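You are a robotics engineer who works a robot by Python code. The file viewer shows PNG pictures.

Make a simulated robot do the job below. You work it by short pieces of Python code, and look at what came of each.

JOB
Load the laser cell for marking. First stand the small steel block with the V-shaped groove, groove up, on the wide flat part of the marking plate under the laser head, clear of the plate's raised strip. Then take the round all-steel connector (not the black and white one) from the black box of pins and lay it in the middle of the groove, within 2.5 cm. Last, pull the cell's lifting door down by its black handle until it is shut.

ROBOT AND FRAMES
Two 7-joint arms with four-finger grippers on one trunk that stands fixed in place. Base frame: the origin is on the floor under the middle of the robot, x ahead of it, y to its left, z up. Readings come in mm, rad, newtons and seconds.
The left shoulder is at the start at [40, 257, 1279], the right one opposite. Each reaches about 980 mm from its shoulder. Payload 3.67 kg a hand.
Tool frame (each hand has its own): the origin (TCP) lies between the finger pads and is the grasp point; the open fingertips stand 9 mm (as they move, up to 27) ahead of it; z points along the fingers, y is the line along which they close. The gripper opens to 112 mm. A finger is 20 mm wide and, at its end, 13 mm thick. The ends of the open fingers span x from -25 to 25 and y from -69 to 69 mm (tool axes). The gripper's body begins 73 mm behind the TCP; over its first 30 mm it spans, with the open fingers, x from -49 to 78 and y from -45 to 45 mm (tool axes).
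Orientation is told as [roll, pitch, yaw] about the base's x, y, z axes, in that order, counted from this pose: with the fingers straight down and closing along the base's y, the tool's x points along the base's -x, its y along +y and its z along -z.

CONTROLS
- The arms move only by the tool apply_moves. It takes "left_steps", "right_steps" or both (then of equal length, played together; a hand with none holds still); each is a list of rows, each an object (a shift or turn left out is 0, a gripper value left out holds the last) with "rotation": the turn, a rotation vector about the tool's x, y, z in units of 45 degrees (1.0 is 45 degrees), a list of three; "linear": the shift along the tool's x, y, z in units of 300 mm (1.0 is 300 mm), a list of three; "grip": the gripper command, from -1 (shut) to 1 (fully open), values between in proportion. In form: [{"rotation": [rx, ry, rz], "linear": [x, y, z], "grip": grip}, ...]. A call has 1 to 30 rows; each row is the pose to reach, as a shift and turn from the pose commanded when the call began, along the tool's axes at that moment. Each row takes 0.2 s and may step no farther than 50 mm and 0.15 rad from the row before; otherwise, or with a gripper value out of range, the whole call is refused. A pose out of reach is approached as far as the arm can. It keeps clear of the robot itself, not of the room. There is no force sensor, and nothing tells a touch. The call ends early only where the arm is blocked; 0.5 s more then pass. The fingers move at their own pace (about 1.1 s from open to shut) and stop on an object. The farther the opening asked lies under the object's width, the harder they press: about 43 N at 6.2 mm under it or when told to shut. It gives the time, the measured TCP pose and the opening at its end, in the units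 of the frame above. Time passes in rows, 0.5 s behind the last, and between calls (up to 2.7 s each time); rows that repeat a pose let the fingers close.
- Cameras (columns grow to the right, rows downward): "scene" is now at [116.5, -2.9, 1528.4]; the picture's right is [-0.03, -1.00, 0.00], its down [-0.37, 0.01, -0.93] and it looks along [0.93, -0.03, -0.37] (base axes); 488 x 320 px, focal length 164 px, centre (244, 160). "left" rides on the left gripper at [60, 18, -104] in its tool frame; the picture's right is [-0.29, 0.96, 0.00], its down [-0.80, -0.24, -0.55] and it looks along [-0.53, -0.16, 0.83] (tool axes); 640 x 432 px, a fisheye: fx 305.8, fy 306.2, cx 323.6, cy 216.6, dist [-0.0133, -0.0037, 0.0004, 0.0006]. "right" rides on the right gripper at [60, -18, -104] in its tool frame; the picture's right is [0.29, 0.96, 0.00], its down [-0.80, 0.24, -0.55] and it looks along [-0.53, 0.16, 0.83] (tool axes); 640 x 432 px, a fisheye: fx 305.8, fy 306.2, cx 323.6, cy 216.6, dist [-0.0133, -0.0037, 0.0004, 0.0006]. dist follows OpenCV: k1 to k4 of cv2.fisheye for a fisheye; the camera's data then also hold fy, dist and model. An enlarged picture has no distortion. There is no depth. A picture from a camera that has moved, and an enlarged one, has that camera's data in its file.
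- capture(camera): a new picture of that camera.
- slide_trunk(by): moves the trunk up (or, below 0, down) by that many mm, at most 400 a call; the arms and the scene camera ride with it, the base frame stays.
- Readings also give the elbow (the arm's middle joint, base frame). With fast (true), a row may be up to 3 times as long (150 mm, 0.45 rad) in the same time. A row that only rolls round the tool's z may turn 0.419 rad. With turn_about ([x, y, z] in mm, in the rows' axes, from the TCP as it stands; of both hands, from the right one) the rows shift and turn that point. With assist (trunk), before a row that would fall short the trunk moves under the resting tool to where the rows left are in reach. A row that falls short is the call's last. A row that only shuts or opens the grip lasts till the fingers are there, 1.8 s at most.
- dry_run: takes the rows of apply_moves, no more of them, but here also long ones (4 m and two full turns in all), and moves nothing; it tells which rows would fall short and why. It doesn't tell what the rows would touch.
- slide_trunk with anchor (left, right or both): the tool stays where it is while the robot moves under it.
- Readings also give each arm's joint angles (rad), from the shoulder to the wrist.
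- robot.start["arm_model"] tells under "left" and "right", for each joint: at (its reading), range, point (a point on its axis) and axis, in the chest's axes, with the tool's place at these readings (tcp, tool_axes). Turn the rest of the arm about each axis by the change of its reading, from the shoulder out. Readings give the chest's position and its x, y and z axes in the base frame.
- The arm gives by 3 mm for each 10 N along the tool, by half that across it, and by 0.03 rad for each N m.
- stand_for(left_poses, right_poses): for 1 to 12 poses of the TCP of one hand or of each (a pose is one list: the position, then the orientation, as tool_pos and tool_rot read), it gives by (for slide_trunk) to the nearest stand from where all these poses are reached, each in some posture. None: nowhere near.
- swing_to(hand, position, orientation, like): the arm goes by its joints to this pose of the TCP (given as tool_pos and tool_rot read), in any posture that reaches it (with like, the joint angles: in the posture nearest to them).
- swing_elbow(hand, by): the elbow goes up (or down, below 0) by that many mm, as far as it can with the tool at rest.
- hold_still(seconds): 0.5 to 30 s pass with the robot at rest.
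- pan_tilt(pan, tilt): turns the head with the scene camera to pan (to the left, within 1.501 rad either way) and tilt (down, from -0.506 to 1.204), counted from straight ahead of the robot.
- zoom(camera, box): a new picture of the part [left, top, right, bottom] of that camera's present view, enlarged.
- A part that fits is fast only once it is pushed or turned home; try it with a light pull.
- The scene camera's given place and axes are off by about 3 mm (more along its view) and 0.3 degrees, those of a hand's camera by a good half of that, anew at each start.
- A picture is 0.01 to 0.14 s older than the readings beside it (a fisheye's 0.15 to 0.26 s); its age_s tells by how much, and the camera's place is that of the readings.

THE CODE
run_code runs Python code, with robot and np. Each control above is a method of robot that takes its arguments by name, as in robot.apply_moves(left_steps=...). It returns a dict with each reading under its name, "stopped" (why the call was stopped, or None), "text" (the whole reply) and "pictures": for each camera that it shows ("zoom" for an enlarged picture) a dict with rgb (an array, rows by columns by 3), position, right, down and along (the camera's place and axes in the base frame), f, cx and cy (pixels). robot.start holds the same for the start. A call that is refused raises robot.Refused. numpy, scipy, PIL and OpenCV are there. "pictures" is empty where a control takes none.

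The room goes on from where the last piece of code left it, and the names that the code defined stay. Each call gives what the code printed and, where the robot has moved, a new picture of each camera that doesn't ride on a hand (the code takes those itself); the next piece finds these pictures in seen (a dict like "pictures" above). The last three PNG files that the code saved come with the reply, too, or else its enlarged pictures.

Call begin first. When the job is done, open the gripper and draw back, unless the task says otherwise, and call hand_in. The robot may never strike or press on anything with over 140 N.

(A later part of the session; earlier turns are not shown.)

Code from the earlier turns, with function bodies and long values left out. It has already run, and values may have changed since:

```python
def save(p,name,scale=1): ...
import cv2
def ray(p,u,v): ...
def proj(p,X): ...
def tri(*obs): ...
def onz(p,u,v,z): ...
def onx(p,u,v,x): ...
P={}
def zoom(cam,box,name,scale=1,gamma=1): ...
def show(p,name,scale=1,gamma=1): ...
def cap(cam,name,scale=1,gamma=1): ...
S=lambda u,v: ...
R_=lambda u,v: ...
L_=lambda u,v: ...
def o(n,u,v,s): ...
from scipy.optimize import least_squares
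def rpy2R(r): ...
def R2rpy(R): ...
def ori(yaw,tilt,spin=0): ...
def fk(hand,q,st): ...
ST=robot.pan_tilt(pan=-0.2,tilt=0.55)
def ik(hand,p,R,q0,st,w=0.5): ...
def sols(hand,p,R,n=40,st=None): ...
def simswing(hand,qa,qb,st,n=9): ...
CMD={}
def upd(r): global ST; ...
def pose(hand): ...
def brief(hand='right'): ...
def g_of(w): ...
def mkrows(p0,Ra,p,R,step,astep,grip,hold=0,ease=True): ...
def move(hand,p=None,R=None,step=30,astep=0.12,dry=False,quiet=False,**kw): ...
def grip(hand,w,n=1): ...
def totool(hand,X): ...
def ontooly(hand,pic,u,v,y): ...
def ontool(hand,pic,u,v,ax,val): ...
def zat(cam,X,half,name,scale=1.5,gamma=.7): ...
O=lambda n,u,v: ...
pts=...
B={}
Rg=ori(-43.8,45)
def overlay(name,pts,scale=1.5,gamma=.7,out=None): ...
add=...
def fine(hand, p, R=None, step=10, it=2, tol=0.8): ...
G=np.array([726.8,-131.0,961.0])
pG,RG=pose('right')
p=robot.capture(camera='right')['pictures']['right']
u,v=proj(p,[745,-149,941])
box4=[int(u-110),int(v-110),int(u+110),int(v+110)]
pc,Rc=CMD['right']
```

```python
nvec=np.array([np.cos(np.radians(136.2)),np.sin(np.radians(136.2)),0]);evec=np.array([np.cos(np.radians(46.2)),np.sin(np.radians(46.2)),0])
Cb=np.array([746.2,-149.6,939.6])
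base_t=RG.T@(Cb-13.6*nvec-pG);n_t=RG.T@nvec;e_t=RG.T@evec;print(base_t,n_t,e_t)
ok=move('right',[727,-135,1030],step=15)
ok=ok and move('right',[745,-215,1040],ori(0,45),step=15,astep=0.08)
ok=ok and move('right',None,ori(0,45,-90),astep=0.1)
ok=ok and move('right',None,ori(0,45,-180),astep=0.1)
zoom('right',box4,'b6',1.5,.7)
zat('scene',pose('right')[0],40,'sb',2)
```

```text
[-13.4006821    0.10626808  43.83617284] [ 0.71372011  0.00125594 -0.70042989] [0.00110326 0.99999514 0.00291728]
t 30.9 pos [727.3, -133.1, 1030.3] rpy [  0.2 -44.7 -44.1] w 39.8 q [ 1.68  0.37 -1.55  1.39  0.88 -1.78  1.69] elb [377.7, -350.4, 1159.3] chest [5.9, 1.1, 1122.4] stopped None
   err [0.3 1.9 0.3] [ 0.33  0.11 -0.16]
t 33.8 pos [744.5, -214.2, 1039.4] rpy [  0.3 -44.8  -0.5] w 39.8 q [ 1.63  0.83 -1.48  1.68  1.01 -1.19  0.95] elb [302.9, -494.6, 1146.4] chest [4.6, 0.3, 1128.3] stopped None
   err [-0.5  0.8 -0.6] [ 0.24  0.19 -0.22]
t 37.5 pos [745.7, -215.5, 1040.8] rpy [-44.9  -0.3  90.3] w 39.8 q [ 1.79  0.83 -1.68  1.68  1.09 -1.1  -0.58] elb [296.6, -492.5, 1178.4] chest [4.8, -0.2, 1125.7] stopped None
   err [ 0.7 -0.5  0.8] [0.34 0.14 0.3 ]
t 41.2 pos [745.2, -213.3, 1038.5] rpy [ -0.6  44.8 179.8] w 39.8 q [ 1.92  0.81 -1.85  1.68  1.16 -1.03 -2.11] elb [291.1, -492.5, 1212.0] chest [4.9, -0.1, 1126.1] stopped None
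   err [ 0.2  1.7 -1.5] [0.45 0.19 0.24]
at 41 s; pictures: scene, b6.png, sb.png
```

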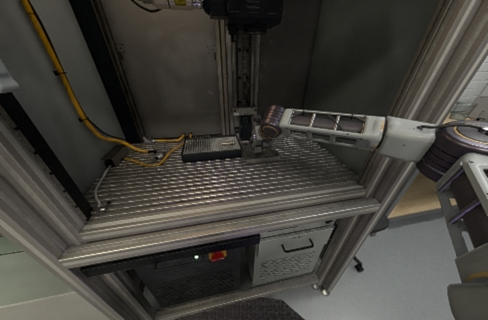

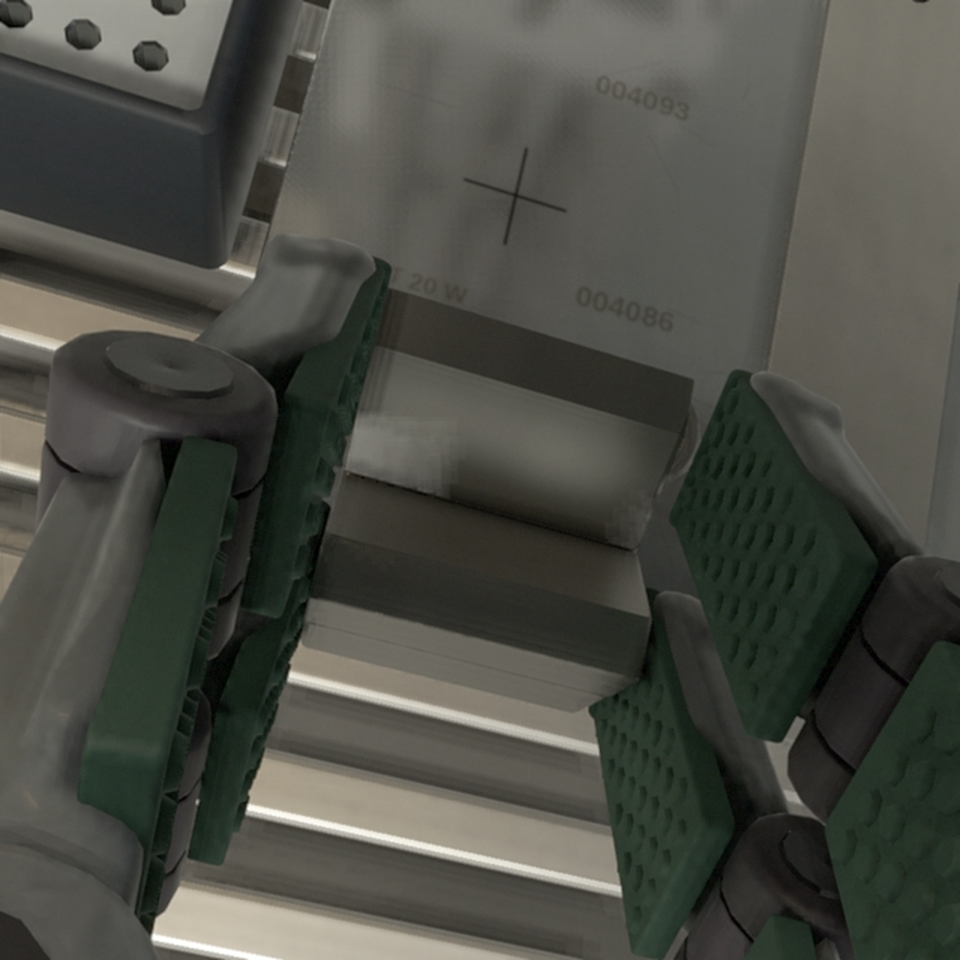

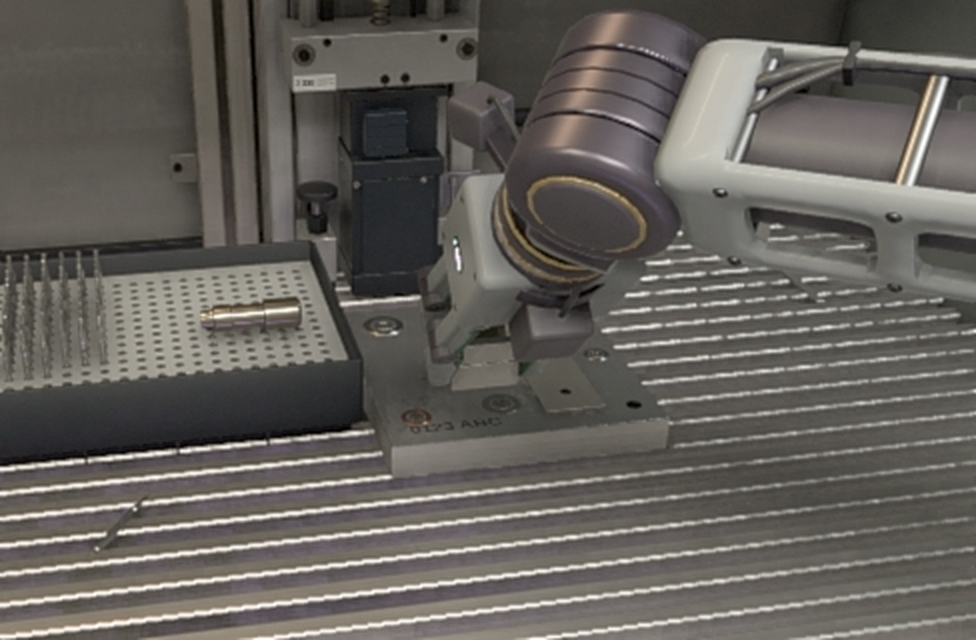

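```python
print('cross',tri(O('b6',515,196),O('b3',504,813),O('pl1',392,343)), onz(*O('b6',515,196),942))
print('strip edge',onz(*O('b6',828,5),945),onz(*O('b6',768,370),945))
print('plate edge',onz(*O('b6',330,10),942),onz(*O('b6',272,230),942))
print('box corner',tri(O('b6',207,133),R_(518,471),L_(340,577)))
Rp=ori(0,45.7,-180)
TB=np.array([864,-221,942.])
Tp=TB-Rp@base_t;print(Tp)
move('right',Tp+[0,0,25],Rp,dry=True)
move('right',Tp+[0,0,25],Rp,step=15)
cap('right','r9',1.5,.7)
zoom('right',box4,'b7',1.5,.7)
zat('scene',TB,30,'sb',2)
```

```text
cross (array([ 858.8, -213.5,  942.3]), [0.6, 0.8, 1.3]) [ 858.3 -213.2  942. ]
strip edge [ 925.7 -271.1  945. ] [ 835.6 -272.1  945. ]
plate edge [ 886.1 -167.6  942. ] [ 835.  -168.5  942. ]
box corner (array([ 836.2, -158.5,  973.8]), [4.9, 2.8, 3.1])
[ 841.98601084 -220.89373192  982.20662398]
every row is in reach
t 43.1 pos [842.1, -219.2, 1005.6] rpy [-1.000e-01  4.570e+01 -1.799e+02] w 39.8 q [ 1.8   0.61 -1.84  1.29  1.2  -0.89 -2.27] elb [340.7, -436.4, 1191.6] chest [4.6, 1.4, 1129.1] stopped None
   err [ 0.1  1.7 -1.6] [0.08 0.04 0.23]
at 43 s; pictures: scene, r9.png, b7.png, sb.png
```

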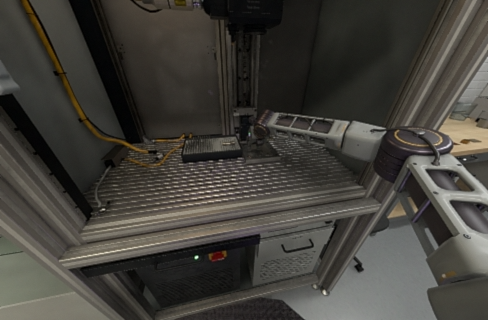

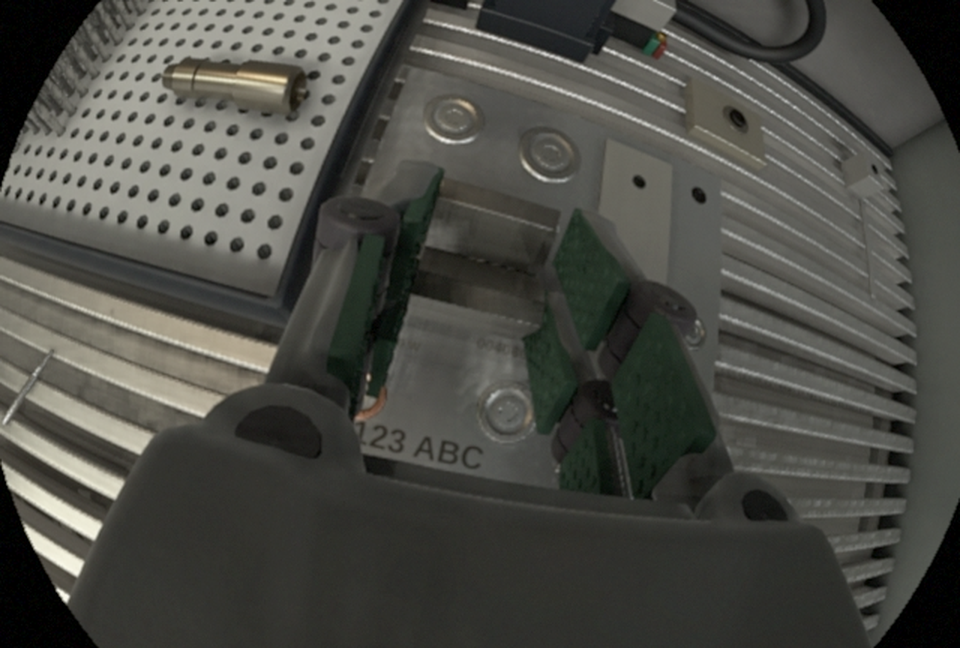

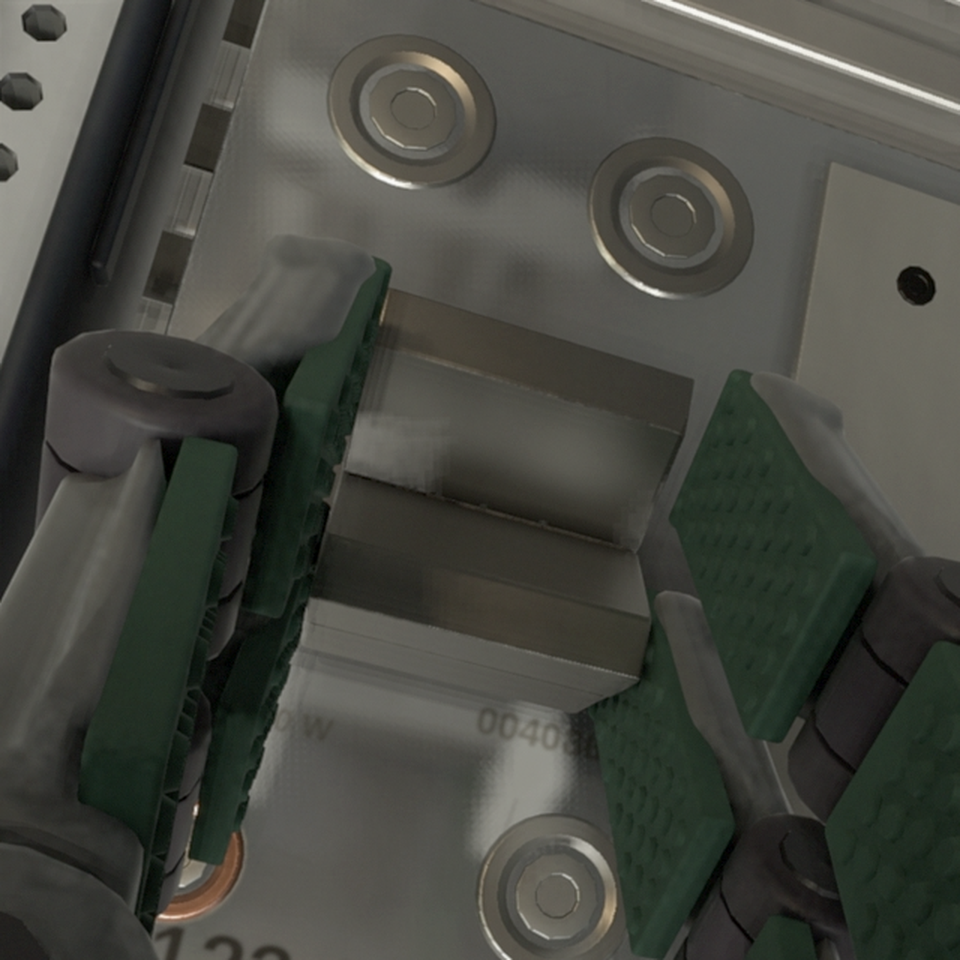

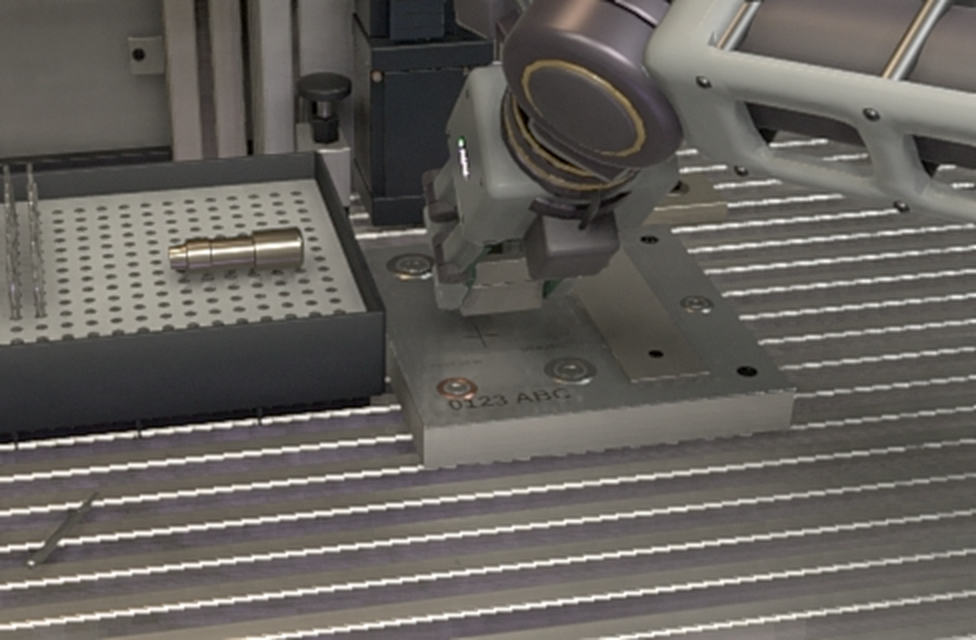

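```python
zat('right',[915,-98,975],70,'c1')
print('BR',tri(O('b7',672,215),O('b3',552,907),O('pl1',269,475)))
print('FR',tri(O('b7',557,895),O('b3',262,742),O('b2',141,903),O('pl1',264,191)))
move('right',Tp+[0,-1.5,6],Rp,step=6)
for dz in [3,1.5,0,-1.5]:
    move('right',Tp+[0,-1.5,dz],Rp,step=3,quiet=True);upd(robot.hold_still(seconds=0.5))
    p,R=pose('right');print(dz,p,'base z',(p+R@base_t).round(1),np.degrees(ST['right_tool_rot']).round(1))
zoom('right',box4,'b8',1.5,.7)
zat('scene',TB,25,'sb',2)
```

```text
BR (array([ 940.3, -245.8,  942.3]), [1.8, 1.3, 0.8])
FR (array([ 817.6, -249. ,  941.8]), [2.2, 0.7, 2.0, 0.6])
t 44.2 pos [841.8, -220.7, 987.2] rpy [-1.000e-01  4.570e+01 -1.799e+02] w 39.8 q [ 1.79  0.61 -1.88  1.29  1.2  -0.85 -2.24] elb [341.3, -434.0, 1184.2] chest [4.9, 0.9, 1127.2] stopped None
   err [-0.2  1.7 -1. ] [0.08 0.04 0.23]
3 [ 840.9 -221.7  985.3] base z [ 862.9 -221.6  945.1] [  -0.2   45.7 -179.9]
1.5 [ 841.2 -220.1  983.4] base z [ 863.3 -220.1  943.2] [-1.000e-01  4.580e+01 -1.799e+02]
0 [ 841.1 -221.8  984.4] base z [ 863.3 -221.8  944.3] [  -0.2   45.9 -180. ]
-1.5 [ 841.1 -221.8  984.4] base z [ 863.3 -221.8  944.3] [  -0.2   45.9 -180. ]
at 48 s; pictures: scene, c1.png, b8.png, sb.png
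```

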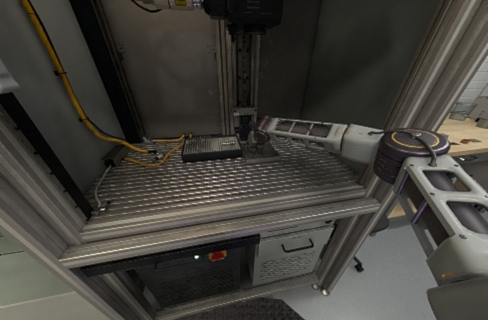

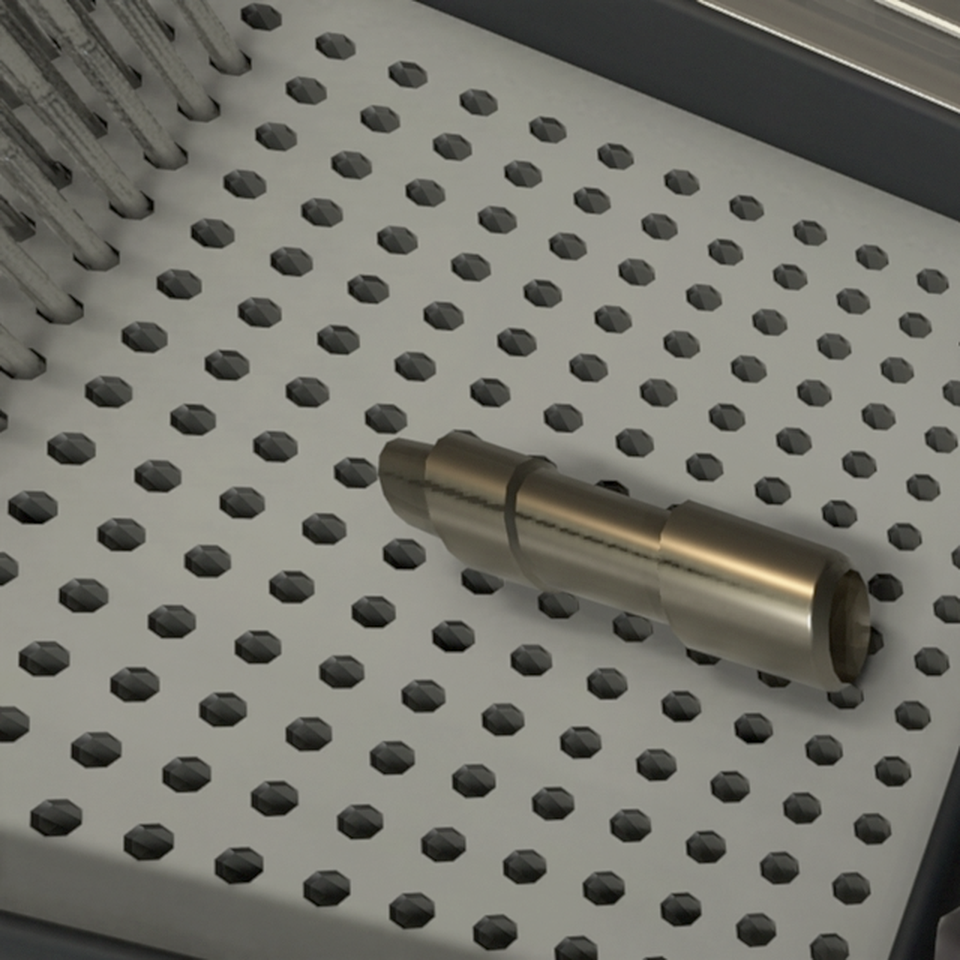

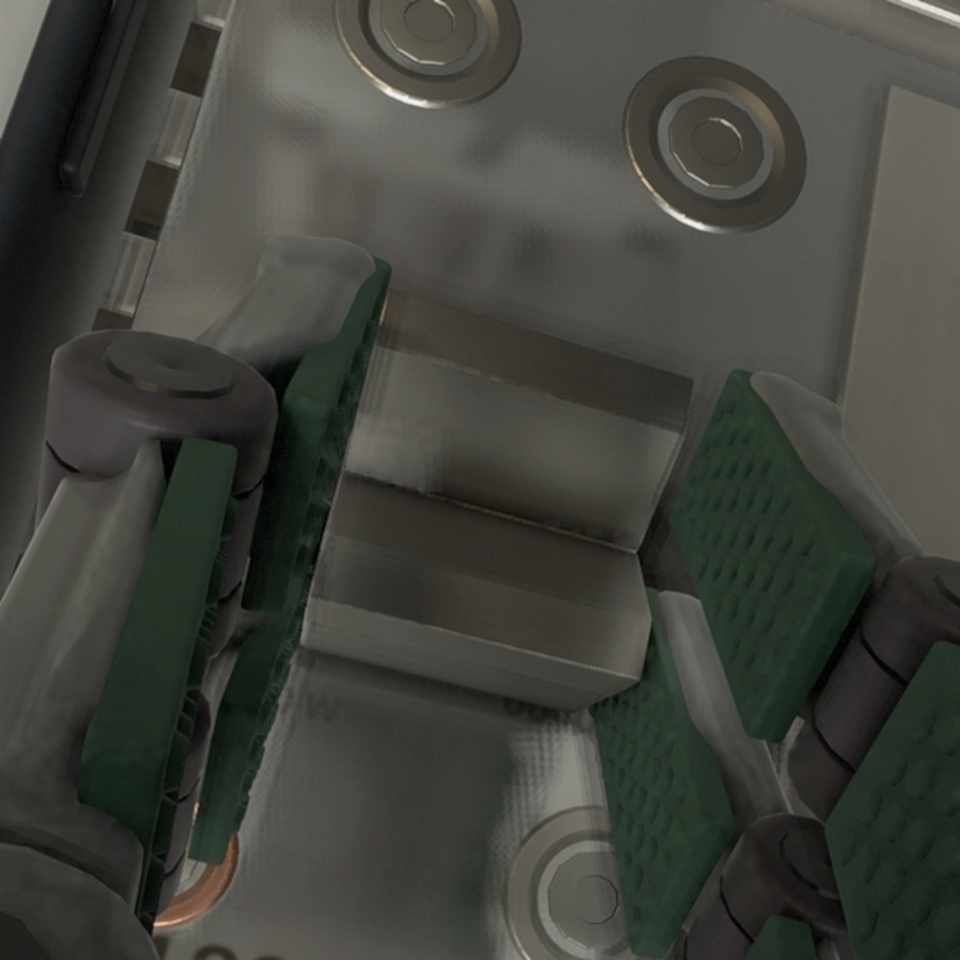

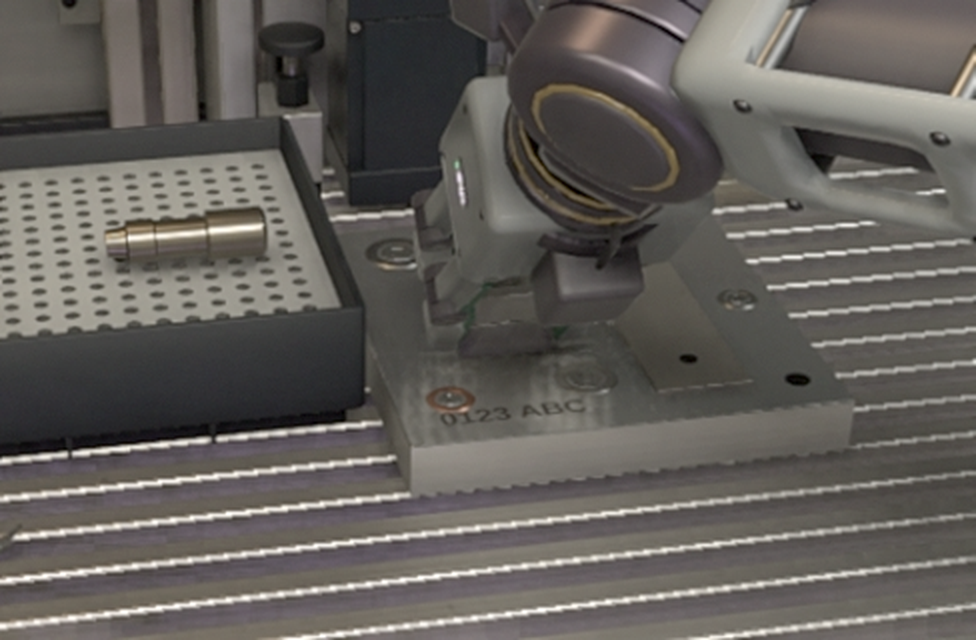

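```python
move('right',Tp+[0,-1.5,0.8],Rp,step=3,quiet=True)
grip('right',46);grip('right',58)
zoom('right',box4,'b9',1.5,.7)
pc,Rc=CMD['right']
move('right',pc+[-10,0,45],step=10)
zat('right',TB+[0,0,20],80,'b10')
zat('scene',TB,25,'sb',2)
```

```text
width 45.5 [841.6, -220.9, 981.8] None
width 57.7 [841.9, -220.5, 982.2] None
t 51.5 pos [831.1, -223.3, 1027.5] rpy [ -0.8  45.6 179.7] w 57.7 q [ 1.84  0.64 -1.84  1.33  1.23 -0.92 -2.27] elb [331.1, -443.2, 1200.5] chest [5.3, 0.6, 1126.6] stopped None
   err [-0.9 -0.9 -0.5] [0.56 0.09 0.25]
at 51 s; pictures: scene, b9.png, b10.png, sb.png
```

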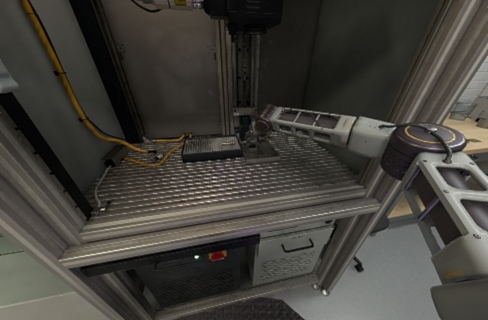

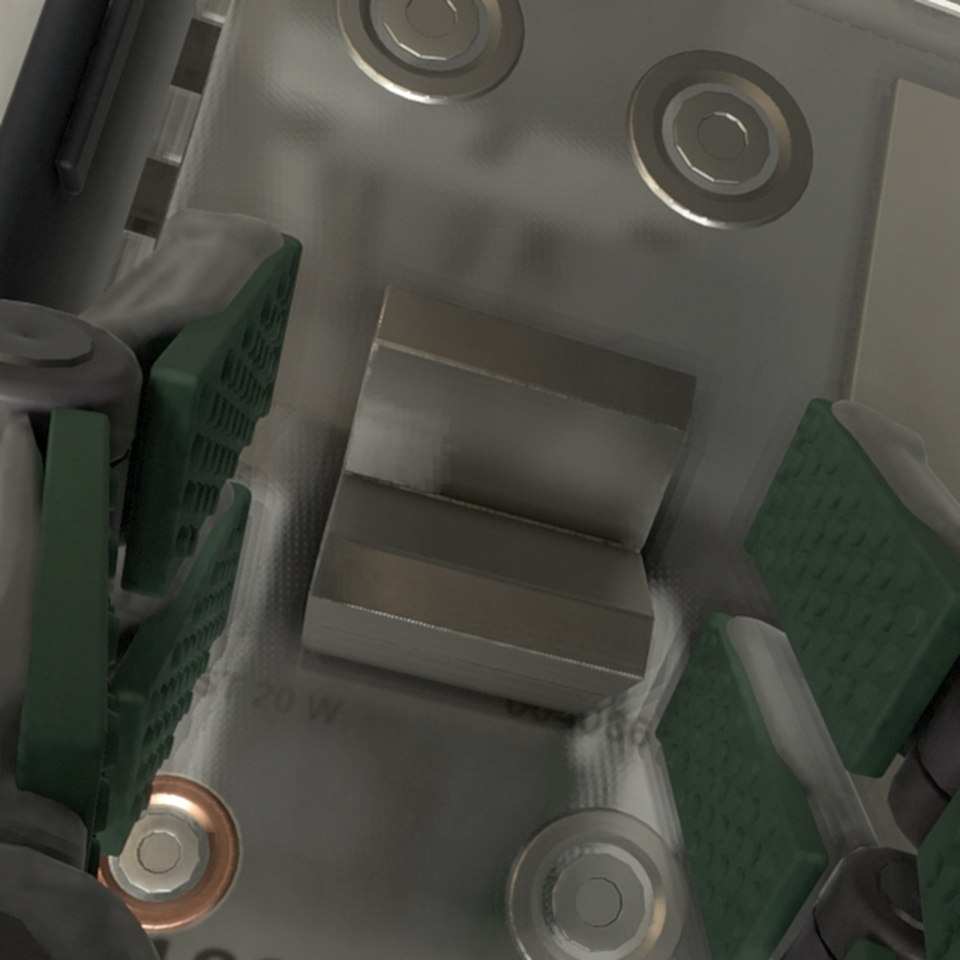

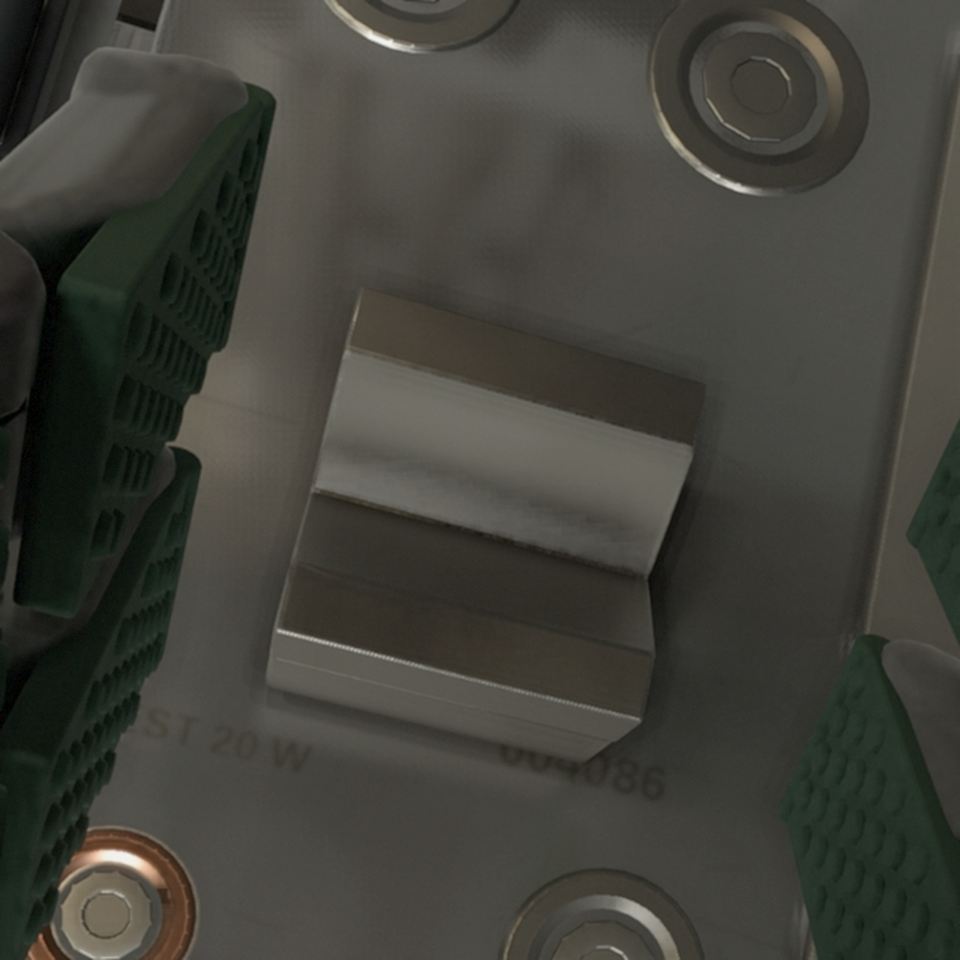

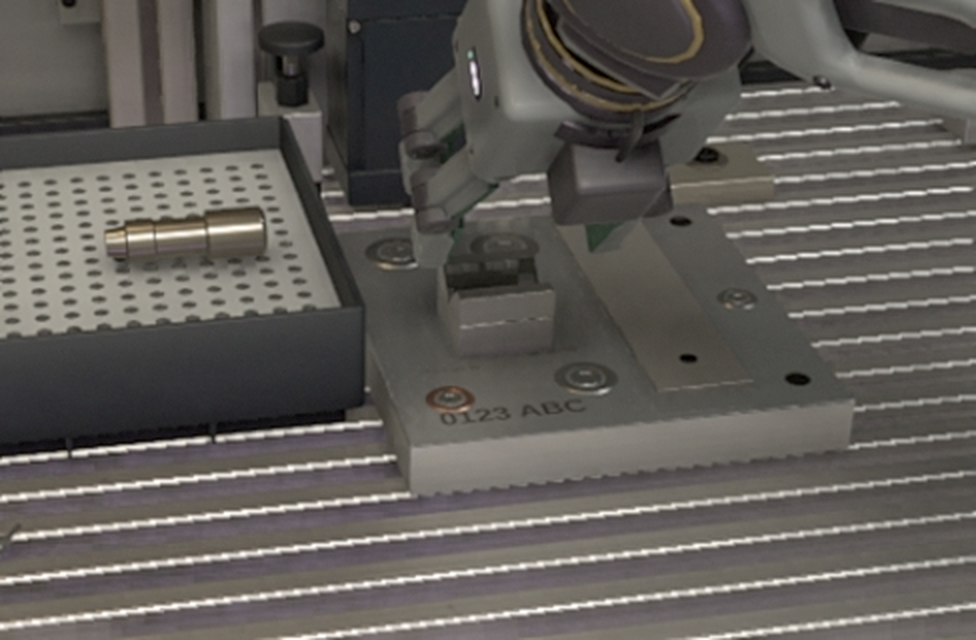

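```python
for k,uv,z in [('FL',(277,630),969.5),('FR',(641,720),969.5),('BL',(361,290),969.5),('BR',(706,385),969.5),('apexL',(314,491),957.5),('apexR',(648,577),957.5)]:
    print(k,onz(*O('b10',*uv),z))
ok=move('right',[835,-215,1065],step=20)
move('right',[875,-100,1060],ori(0,50,-180),dry=True)
ok=ok and move('right',[875,-100,1060],ori(0,50,-180),step=20)
grip('right',90)
cap('right','r10',1.5,.7)
zat('right',[915,-98,975],90,'c2')
```

```text
FL [ 842.3 -201.6  969.5]
FR [ 842.6 -241.4  969.5]
BL [ 881.9 -201.2  969.5]
BR [ 882.4 -241.1  969.5]
apexL [ 862.2 -201.4  957.5]
apexR [ 862.6 -241.3  957.5]
t 52.3 pos [835.0, -214.4, 1065.7] rpy [ -0.8  45.6 179.6] w 57.7 q [ 1.88  0.61 -1.82  1.29  1.28 -0.95 -2.32] elb [331.8, -435.5, 1216.3] chest [4.5, 0.1, 1128.0] stopped None
   err [0.  0.6 0.7] [0.56 0.09 0.14]
every row is in reach
t 54.2 pos [875.2, -98.3, 1060.4] rpy [  -0.2   49.7 -180. ] w 57.7 q [ 1.83  0.31 -1.83  1.04  1.21 -0.92 -2.21] elb [373.3, -332.2, 1206.5] chest [4.7, 1.7, 1126.6] stopped None
   err [0.2 1.7 0.4] [0.11 0.32 0.11]
width 89.6 [875.6, -98.2, 1060.7] None
at 55 s; pictures: scene, r10.png, c2.png
```

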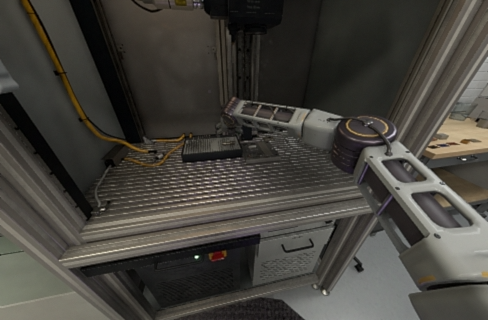

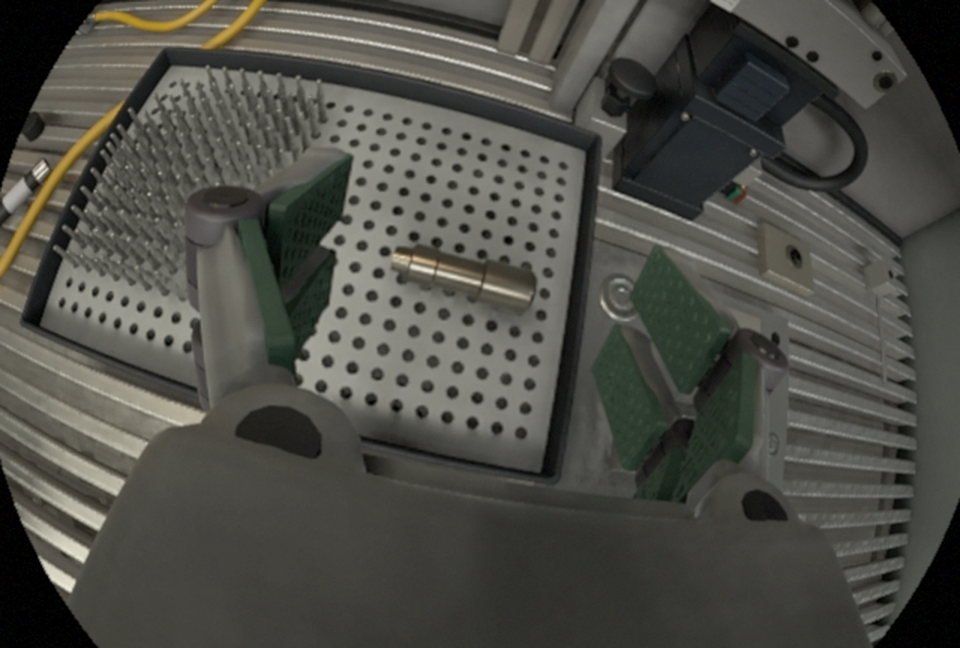

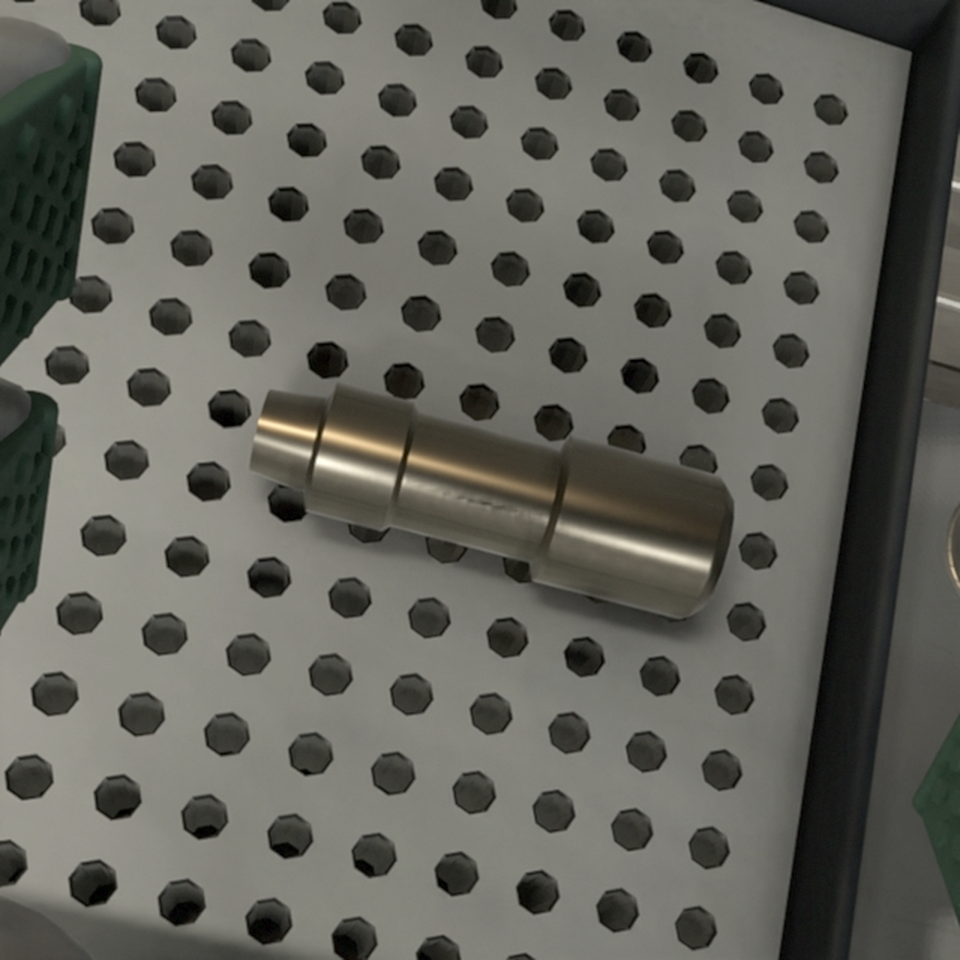

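```python
print('corner hole',tri(O('r9',264,251),O('r10',521,434),O('pl1',628,469)))
print('tray corner FR',tri(O('r9',276,293),O('r10',540,472)))
print('tray corner BR',tri(O('r10',585,152),O('c2',911,51),O('pl1',492,697)))
print('wall corner BR top',tri(O('r10',598,135),O('pl1',474,735),R_(430,722)))
print('wall corner FR top',tri(O('r10',554,481),O('b6',207,133),O('r9',281,322)))
# fit: axis point x,z at y=-98, yaw, slope; radii
sil={'big':[('c2',570,435),('c2',710,471),('c2',533,580),('c2',675,617),('c1',695,502),('c1',830,553),('c1',680,638),('c1',820,688),('pl1',630,571),('pl1',698,586),('pl1',620,639),('pl1',688,652)],
'mid':[('c2',420,416),('c2',555,448),('c2',395,527),('c2',525,559),('c1',560,471),('c1',660,504),('c1',560,591),('c1',660,621)],
'ring':[('c2',340,384),('c2',410,401),('c2',308,512),('c2',380,529),('c1',460,432),('c1',520,453),('c1',460,558),('c1',520,583)]}
def res(x):
    a=np.array([x[0],-98,x[1]]);d=np.array([x[2],1,x[3]]);d/=np.linalg.norm(d);out=[]
    for i,(k,l) in enumerate(sil.items()):
        for n,u,v in l:
            o_,r_=ray(*O(n,u,v));c=np.cross(d,r_);c/=np.linalg.norm(c);out.append(abs((o_-a)@c)-x[4+i])
    return out
s=least_squares(res,[915,975,0,0,9,7,8]);print(s.x.round(3),np.round(s.fun,1))
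a=np.array([s.x[0],-98,s.x[1]]);d=np.array([s.x[2],1,s.x[3]]);d/=np.linalg.norm(d)
def along(n,u,v):
    o_,r_=ray(*O(n,u,v));t=np.linalg.lstsq(np.c_[d,-r_],o_-a,rcond=None)[0];return (a+d*t[0]).round(1)
print('tip',along('c2',259,430),'big end',along('c2',720,550),along('c1',850,626))
print('pins',[onz(*O('c1',u,v),966) for u,v in [(232,62),(167,155),(97,257),(22,365)]])
print('wall inner',onz(*O('c2',820,660),966),onz(*O('c2',870,640),978))
```

```text
corner hole (array([ 851.7, -142.4,  969.1]), [1.3, 3.1, 2.7])
tray corner FR (array([ 836.3, -152.5,  968.2]), [1.4, 1.4])
tray corner BR (array([1024.6, -154.2,  962.8]), [0.4, 0.1, 0.5])
wall corner BR top (array([1031.5, -158.2,  975.4]), [1.4, 1.4, 1.5])
wall corner FR top (array([ 830.2, -158.4,  972.4]), [1.6, 0.9, 2.3])
[ 9.16973e+02  9.74192e+02 -1.80000e-02  4.00000e-02  1.05580e+01
  8.32800e+00  9.11000e+00] [ 0.1  0.5  0.4  0.6  0.2 -0.4 -0.9 -0.1 -0.3  0.6  0.3 -1.  -0.6 -0.
  0.2 -0.   0.2  0.5  0.1 -0.3 -0.   0.2  0.4  0.2  0.  -0.  -0.8  0. ]
tip [916.3 -63.5 975.6] big end [ 917.6 -132.6  972.8] [ 917.6 -131.3  972.9]
pins [array([992.6,  -2.2, 966. ]), array([969.3,  -2.1, 966. ]), array([945.5,  -2.2, 966. ]), array([921.9,  -2.1, 966. ])]
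wall inner [ 907.3 -152.9  966. ] [ 908.  -155.8  978. ]
at 55 s; pictures: none, as the robot has not moved
```

```python
Rk=ori(1.0,50,-180)
Cc=np.array([917,-98,976.]);ct=np.array([-19,0,19.])
K=Cc-Rk@ct;print(K)
grip('right',79)
move('right',K+[0,0,28],Rk,dry=True)
move('right',K+[0,-1.2,28],Rk,step=12)
cap('right','r11',1.5,.7)
zat('right',Cc,120,'c3')
zat('scene',Cc,25,'sc',2)
```

```text
[ 914.65847684  -98.04087144 1002.767809  ]
width 78.3 [875.3, -97.5, 1060.8] None
every row is in reach
t 57.3 pos [914.6, -98.3, 1031.2] rpy [  -0.6   49.8 -179.2] w 78.8 q [ 1.73  0.2  -1.79  0.79  1.25 -0.84 -2.36] elb [384.7, -295.4, 1176.6] chest [4.8, 1.9, 1126.7] stopped None
   err [-0.1  0.9  0.4] [0.37 0.22 0.22]
at 57 s; pictures: scene, r11.png, c3.png, sc.png
```

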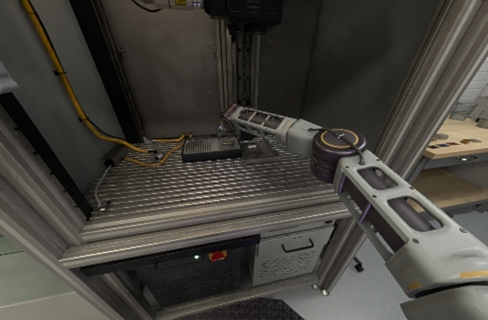

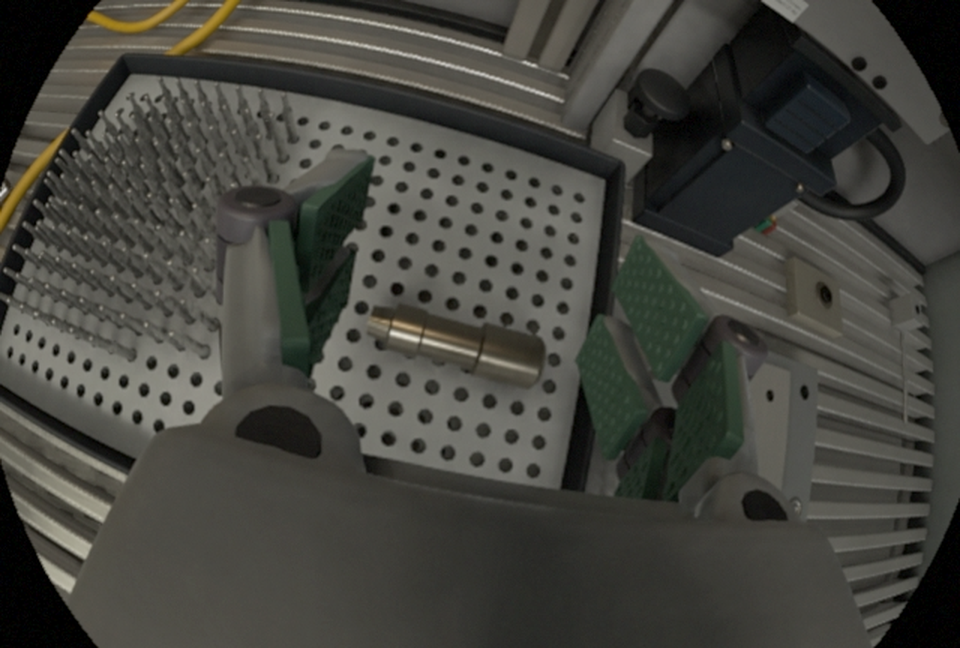

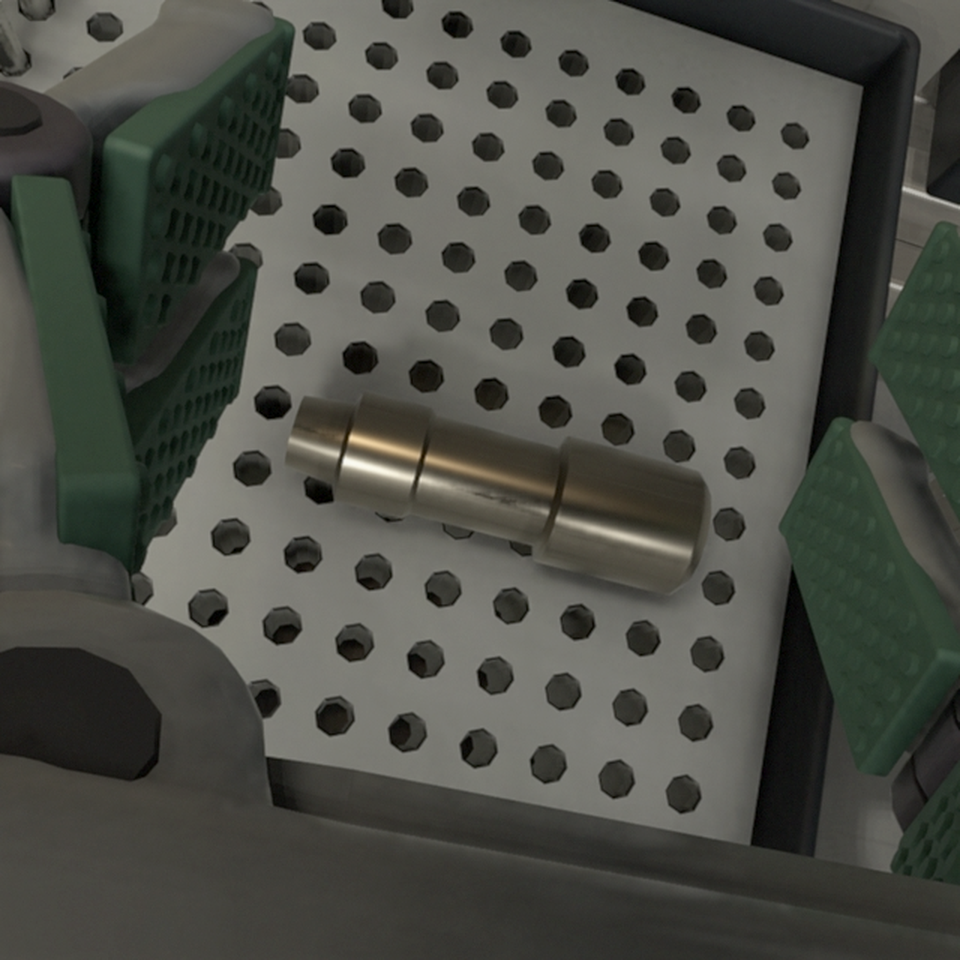

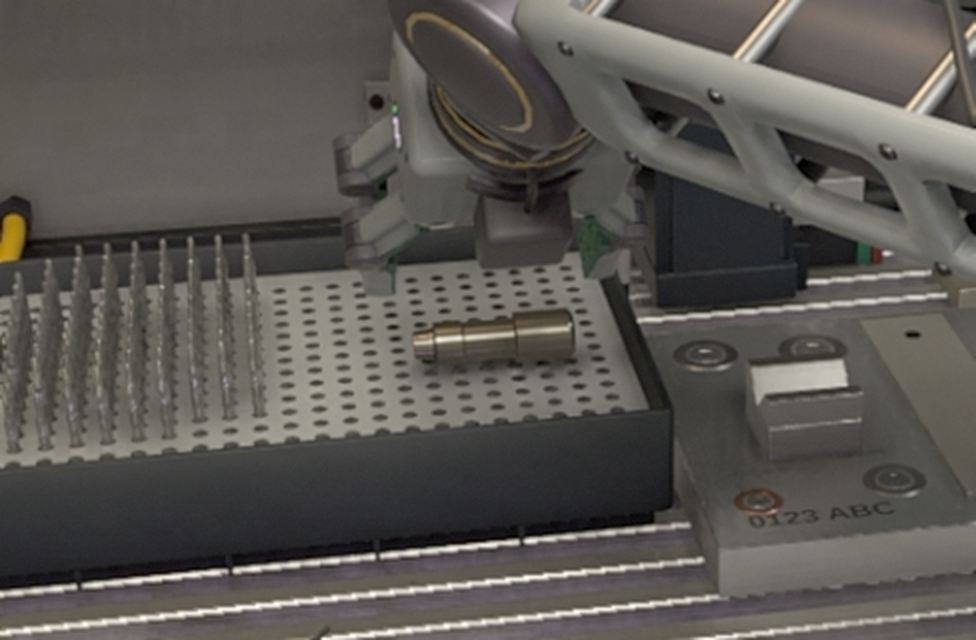

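```python
from scipy.spatial import cKDTree
def holes(n):
    g=cv2.cvtColor(np.asarray(P[n]['rgb']).astype('uint8'),cv2.COLOR_RGB2GRAY).astype(float)
    bg=cv2.medianBlur(g.astype('uint8'),61).astype(float)
    m=((g<0.62*bg)).astype('uint8');N,lab,st,c=cv2.connectedComponentsWithStats(m)
    out=[]
    for i in range(1,N):
        x,y,w,h,A=st[i]
        if 25<A<900 and A/(w*h)>0.65 and 0.6<w/h<2.2:
            X=onz(P[n],c[i][0]+.5,c[i][1]+.5,966)
            if 845<X[0]<1015 and -148<X[1]<-20: out.append(c[i]+.5)
    return out
H={n:holes(n) for n in ['c1','c2','c3','pl1']};print({k:len(v) for k,v in H.items()})
def bp(n,z): 
    return np.array([(lambda o_,d:(o_+d*(z-o_[2])/d[2])[:2])(*ray(P[n],*c)) for c in H[n]])
for z in [962,964,965,966,967,968,970]:
    ref=bp('c3',z);T=cKDTree(ref);line=''
    for n in ['c1','c2','pl1']:
        q=bp(n,z);dd,ii=T.query(q);m=dd<5.5;dv=(q-ref[ii])[m];line+=f' {n} {m.sum()} {np.median(dv,0).round(1)} sd {dv.std(0).round(2)}'
    print(z,line,'pitch',np.median(T.query(ref,k=2)[0][:,1]).round(2))
sil['big']+=[('c3',572,437),('c3',690,467),('c3',540,562),('c3',660,592)]
sil['mid']+=[('c3',440,420),('c3',555,448),('c3',415,515),('c3',530,542)]
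s=least_squares(res,[915,975,0,0,9,7,8]);print(s.x.round(3),np.round(s.fun,1))
a=np.array([s.x[0],-98,s.x[1]]);d=np.array([s.x[2],1,s.x[3]]);d/=np.linalg.norm(d)
print(along('c3',294,432),along('c3',700,537),'wall',onz(*O('c3',790,590),966))
print('pad corners',ontool('right',P['c3'],781/1.5,527/1.5,0,-25),ontool('right',P['c3'],293/1.5,25/1.5,0,25))
```

```text
{'c1': 123, 'c2': 113, 'c3': 85, 'pl1': 50}
962  c1 69 [2. 1.] sd [0.14 0.18] c2 80 [1.3 0.9] sd [0.15 0.11] pl1 30 [2.5 0.2] sd [0.29 0.26] pitch 12.0
964  c1 69 [ 1.  -0.5] sd [0.18 0.19] c2 80 [1.1 0.9] sd [0.17 0.12] pl1 30 [-0.2 -0.8] sd [0.31 0.27] pitch 11.87
965  c1 69 [ 0.5 -1.2] sd [0.2  0.19] c2 80 [0.9 0.8] sd [0.19 0.14] pl1 30 [-1.5 -1.4] sd [0.32 0.28] pitch 11.8
966  c1 69 [ 0.  -1.9] sd [0.23 0.2 ] c2 80 [0.8 0.8] sd [0.21 0.15] pl1 30 [-2.9 -1.9] sd [0.33 0.28] pitch 11.73
967  c1 69 [-0.4 -2.7] sd [0.26 0.21] c2 80 [0.7 0.8] sd [0.23 0.17] pl1 30 [-4.3 -2.5] sd [0.34 0.29] pitch 11.67
968  c1 69 [-0.9 -3.4] sd [0.3  0.22] c2 80 [0.5 0.8] sd [0.26 0.18] pl1 1 [-4.5 -3. ] sd [0. 0.] pitch 11.6
970  c1 62 [-1.8 -4.9] sd [0.36 0.25] c2 80 [0.3 0.7] sd [0.31 0.22] pl1 15 [ 3.1 -4.1] sd [0.15 0.34] pitch 11.47
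[ 9.15962e+02  9.75468e+02 -1.70000e-02  5.20000e-02  1.05530e+01
  8.15700e+00  9.02900e+00] [ 0.5  1.  -0.1 -0.1  0.2 -0.1 -1.1 -0.5 -0.1  1.   0.  -1.5 -0.5 -0.2
  0.7  0.8 -0.2  0.6 -0.1 -0.4  0.3  0.6  0.2 -0.3 -1.  -0.6  0.5  0.3
  0.2  0.6  0.1 -0.2 -0.1 -0.1 -0.7  0.1]
[915.4 -64.6 977.2] [ 916.6 -133.8  973.6] wall [ 912.5 -154.2  966. ]
pad corners [-25.   39.5  18.9] [ 25.  -39.6  17.7]
at 57 s; pictures: none, as the robot has not moved
```

```python
r=robot.capture(camera='right');upd(r);pp=r['pictures']['right'];p,R=pose('right')
print('mount',R.T@(pp['position']-p),R.T@pp['right'],R.T@pp['along'])
for u,v,x in [(373,158,25),(637,237,25),(577,361,-25)]: print(ontool('right',pp,u/1.5,v/1.5,0,x))
K=np.array([915.5,-98.3,1000.3])
move('right',K+[0,-0.8,10],Rk,step=6);upd(robot.hold_still(seconds=0.5));brief()
box5=[190,110,450,370]
zoom('right',box5,'c4',1.5,.7)
zat('scene',Cc,25,'sc',2)
```

```text
Traceback (most recent call last):
  File "code27", line 2, in <module>
    r=robot.capture(camera='right');upd(r);pp=r['pictures']['right'];p,R=pose('right')
                                                                         ~~~~^^^^^^^^^
  File "code10", line 8, in pose
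    def pose(hand): return np.array(ST[hand+'_tool_pos']),rpy2R(ST[hand+'_tool_rot'])
                                    ~~^^^^^^^^^^^^^^^^^^
KeyError: 'right_tool_pos'
at 57 s; pictures: none, as the robot has not moved
```

```python
upd(robot.hold_still(seconds=0.5));pp=cap('right','r12');p,R=pose('right');brief()
print('mount',R.T@(pp['position']-p),R.T@pp['right'],R.T@pp['along'])
for u,v,x in [(373,158,25),(637,237,25),(577,361,-25)]: print(ontool('right',pp,u/1.5,v/1.5,0,x))
K=np.array([915.5,-98.3,1000.3])
move('right',K+[0,-0.8,10],Rk,step=6);upd(robot.hold_still(seconds=0.5));brief()
box5=[190,110,450,370]
zoom('right',box5,'c4',1.5,.7)
zat('scene',Cc,25,'sc',2)
```

```text
t 57.8 pos [914.8, -98.2, 1031.0] rpy [  -0.6   49.8 -179.2] w 78.8 q [ 1.73  0.2  -1.79  0.79  1.25 -0.84 -2.36] elb [384.7, -295.4, 1176.6] chest [4.9, 2.0, 1126.6] stopped None
mount [  58.96223412  -18.51644279 -104.48624931] [ 2.86899294e-01  9.57844399e-01 -4.38886876e-04] [-0.53056653  0.15934735  0.83243648]
[ 25.  -39.9  16.2]
[25.  37.5 14.4]
[-25.   39.9  19. ]
t 59.5 pos [915.3, -97.7, 1011.1] rpy [  -0.5   49.8 -179.2] w 78.7 q [ 1.7   0.2  -1.8   0.79  1.23 -0.82 -2.34] elb [391.0, -293.6, 1168.1] chest [4.9, 2.0, 1126.6] stopped None
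   err [-0.2  1.4  0.8] [0.33 0.22 0.17]
t 60.0 pos [915.3, -97.8, 1011.2] rpy [  -0.6   49.8 -179.2] w 78.7 q [ 1.7   0.2  -1.8   0.79  1.23 -0.82 -2.34] elb [391.0, -293.6, 1168.1] chest [4.9, 2.1, 1126.6] stopped None
at 60 s; pictures: scene, r12.png, c4.png, sc.png
```

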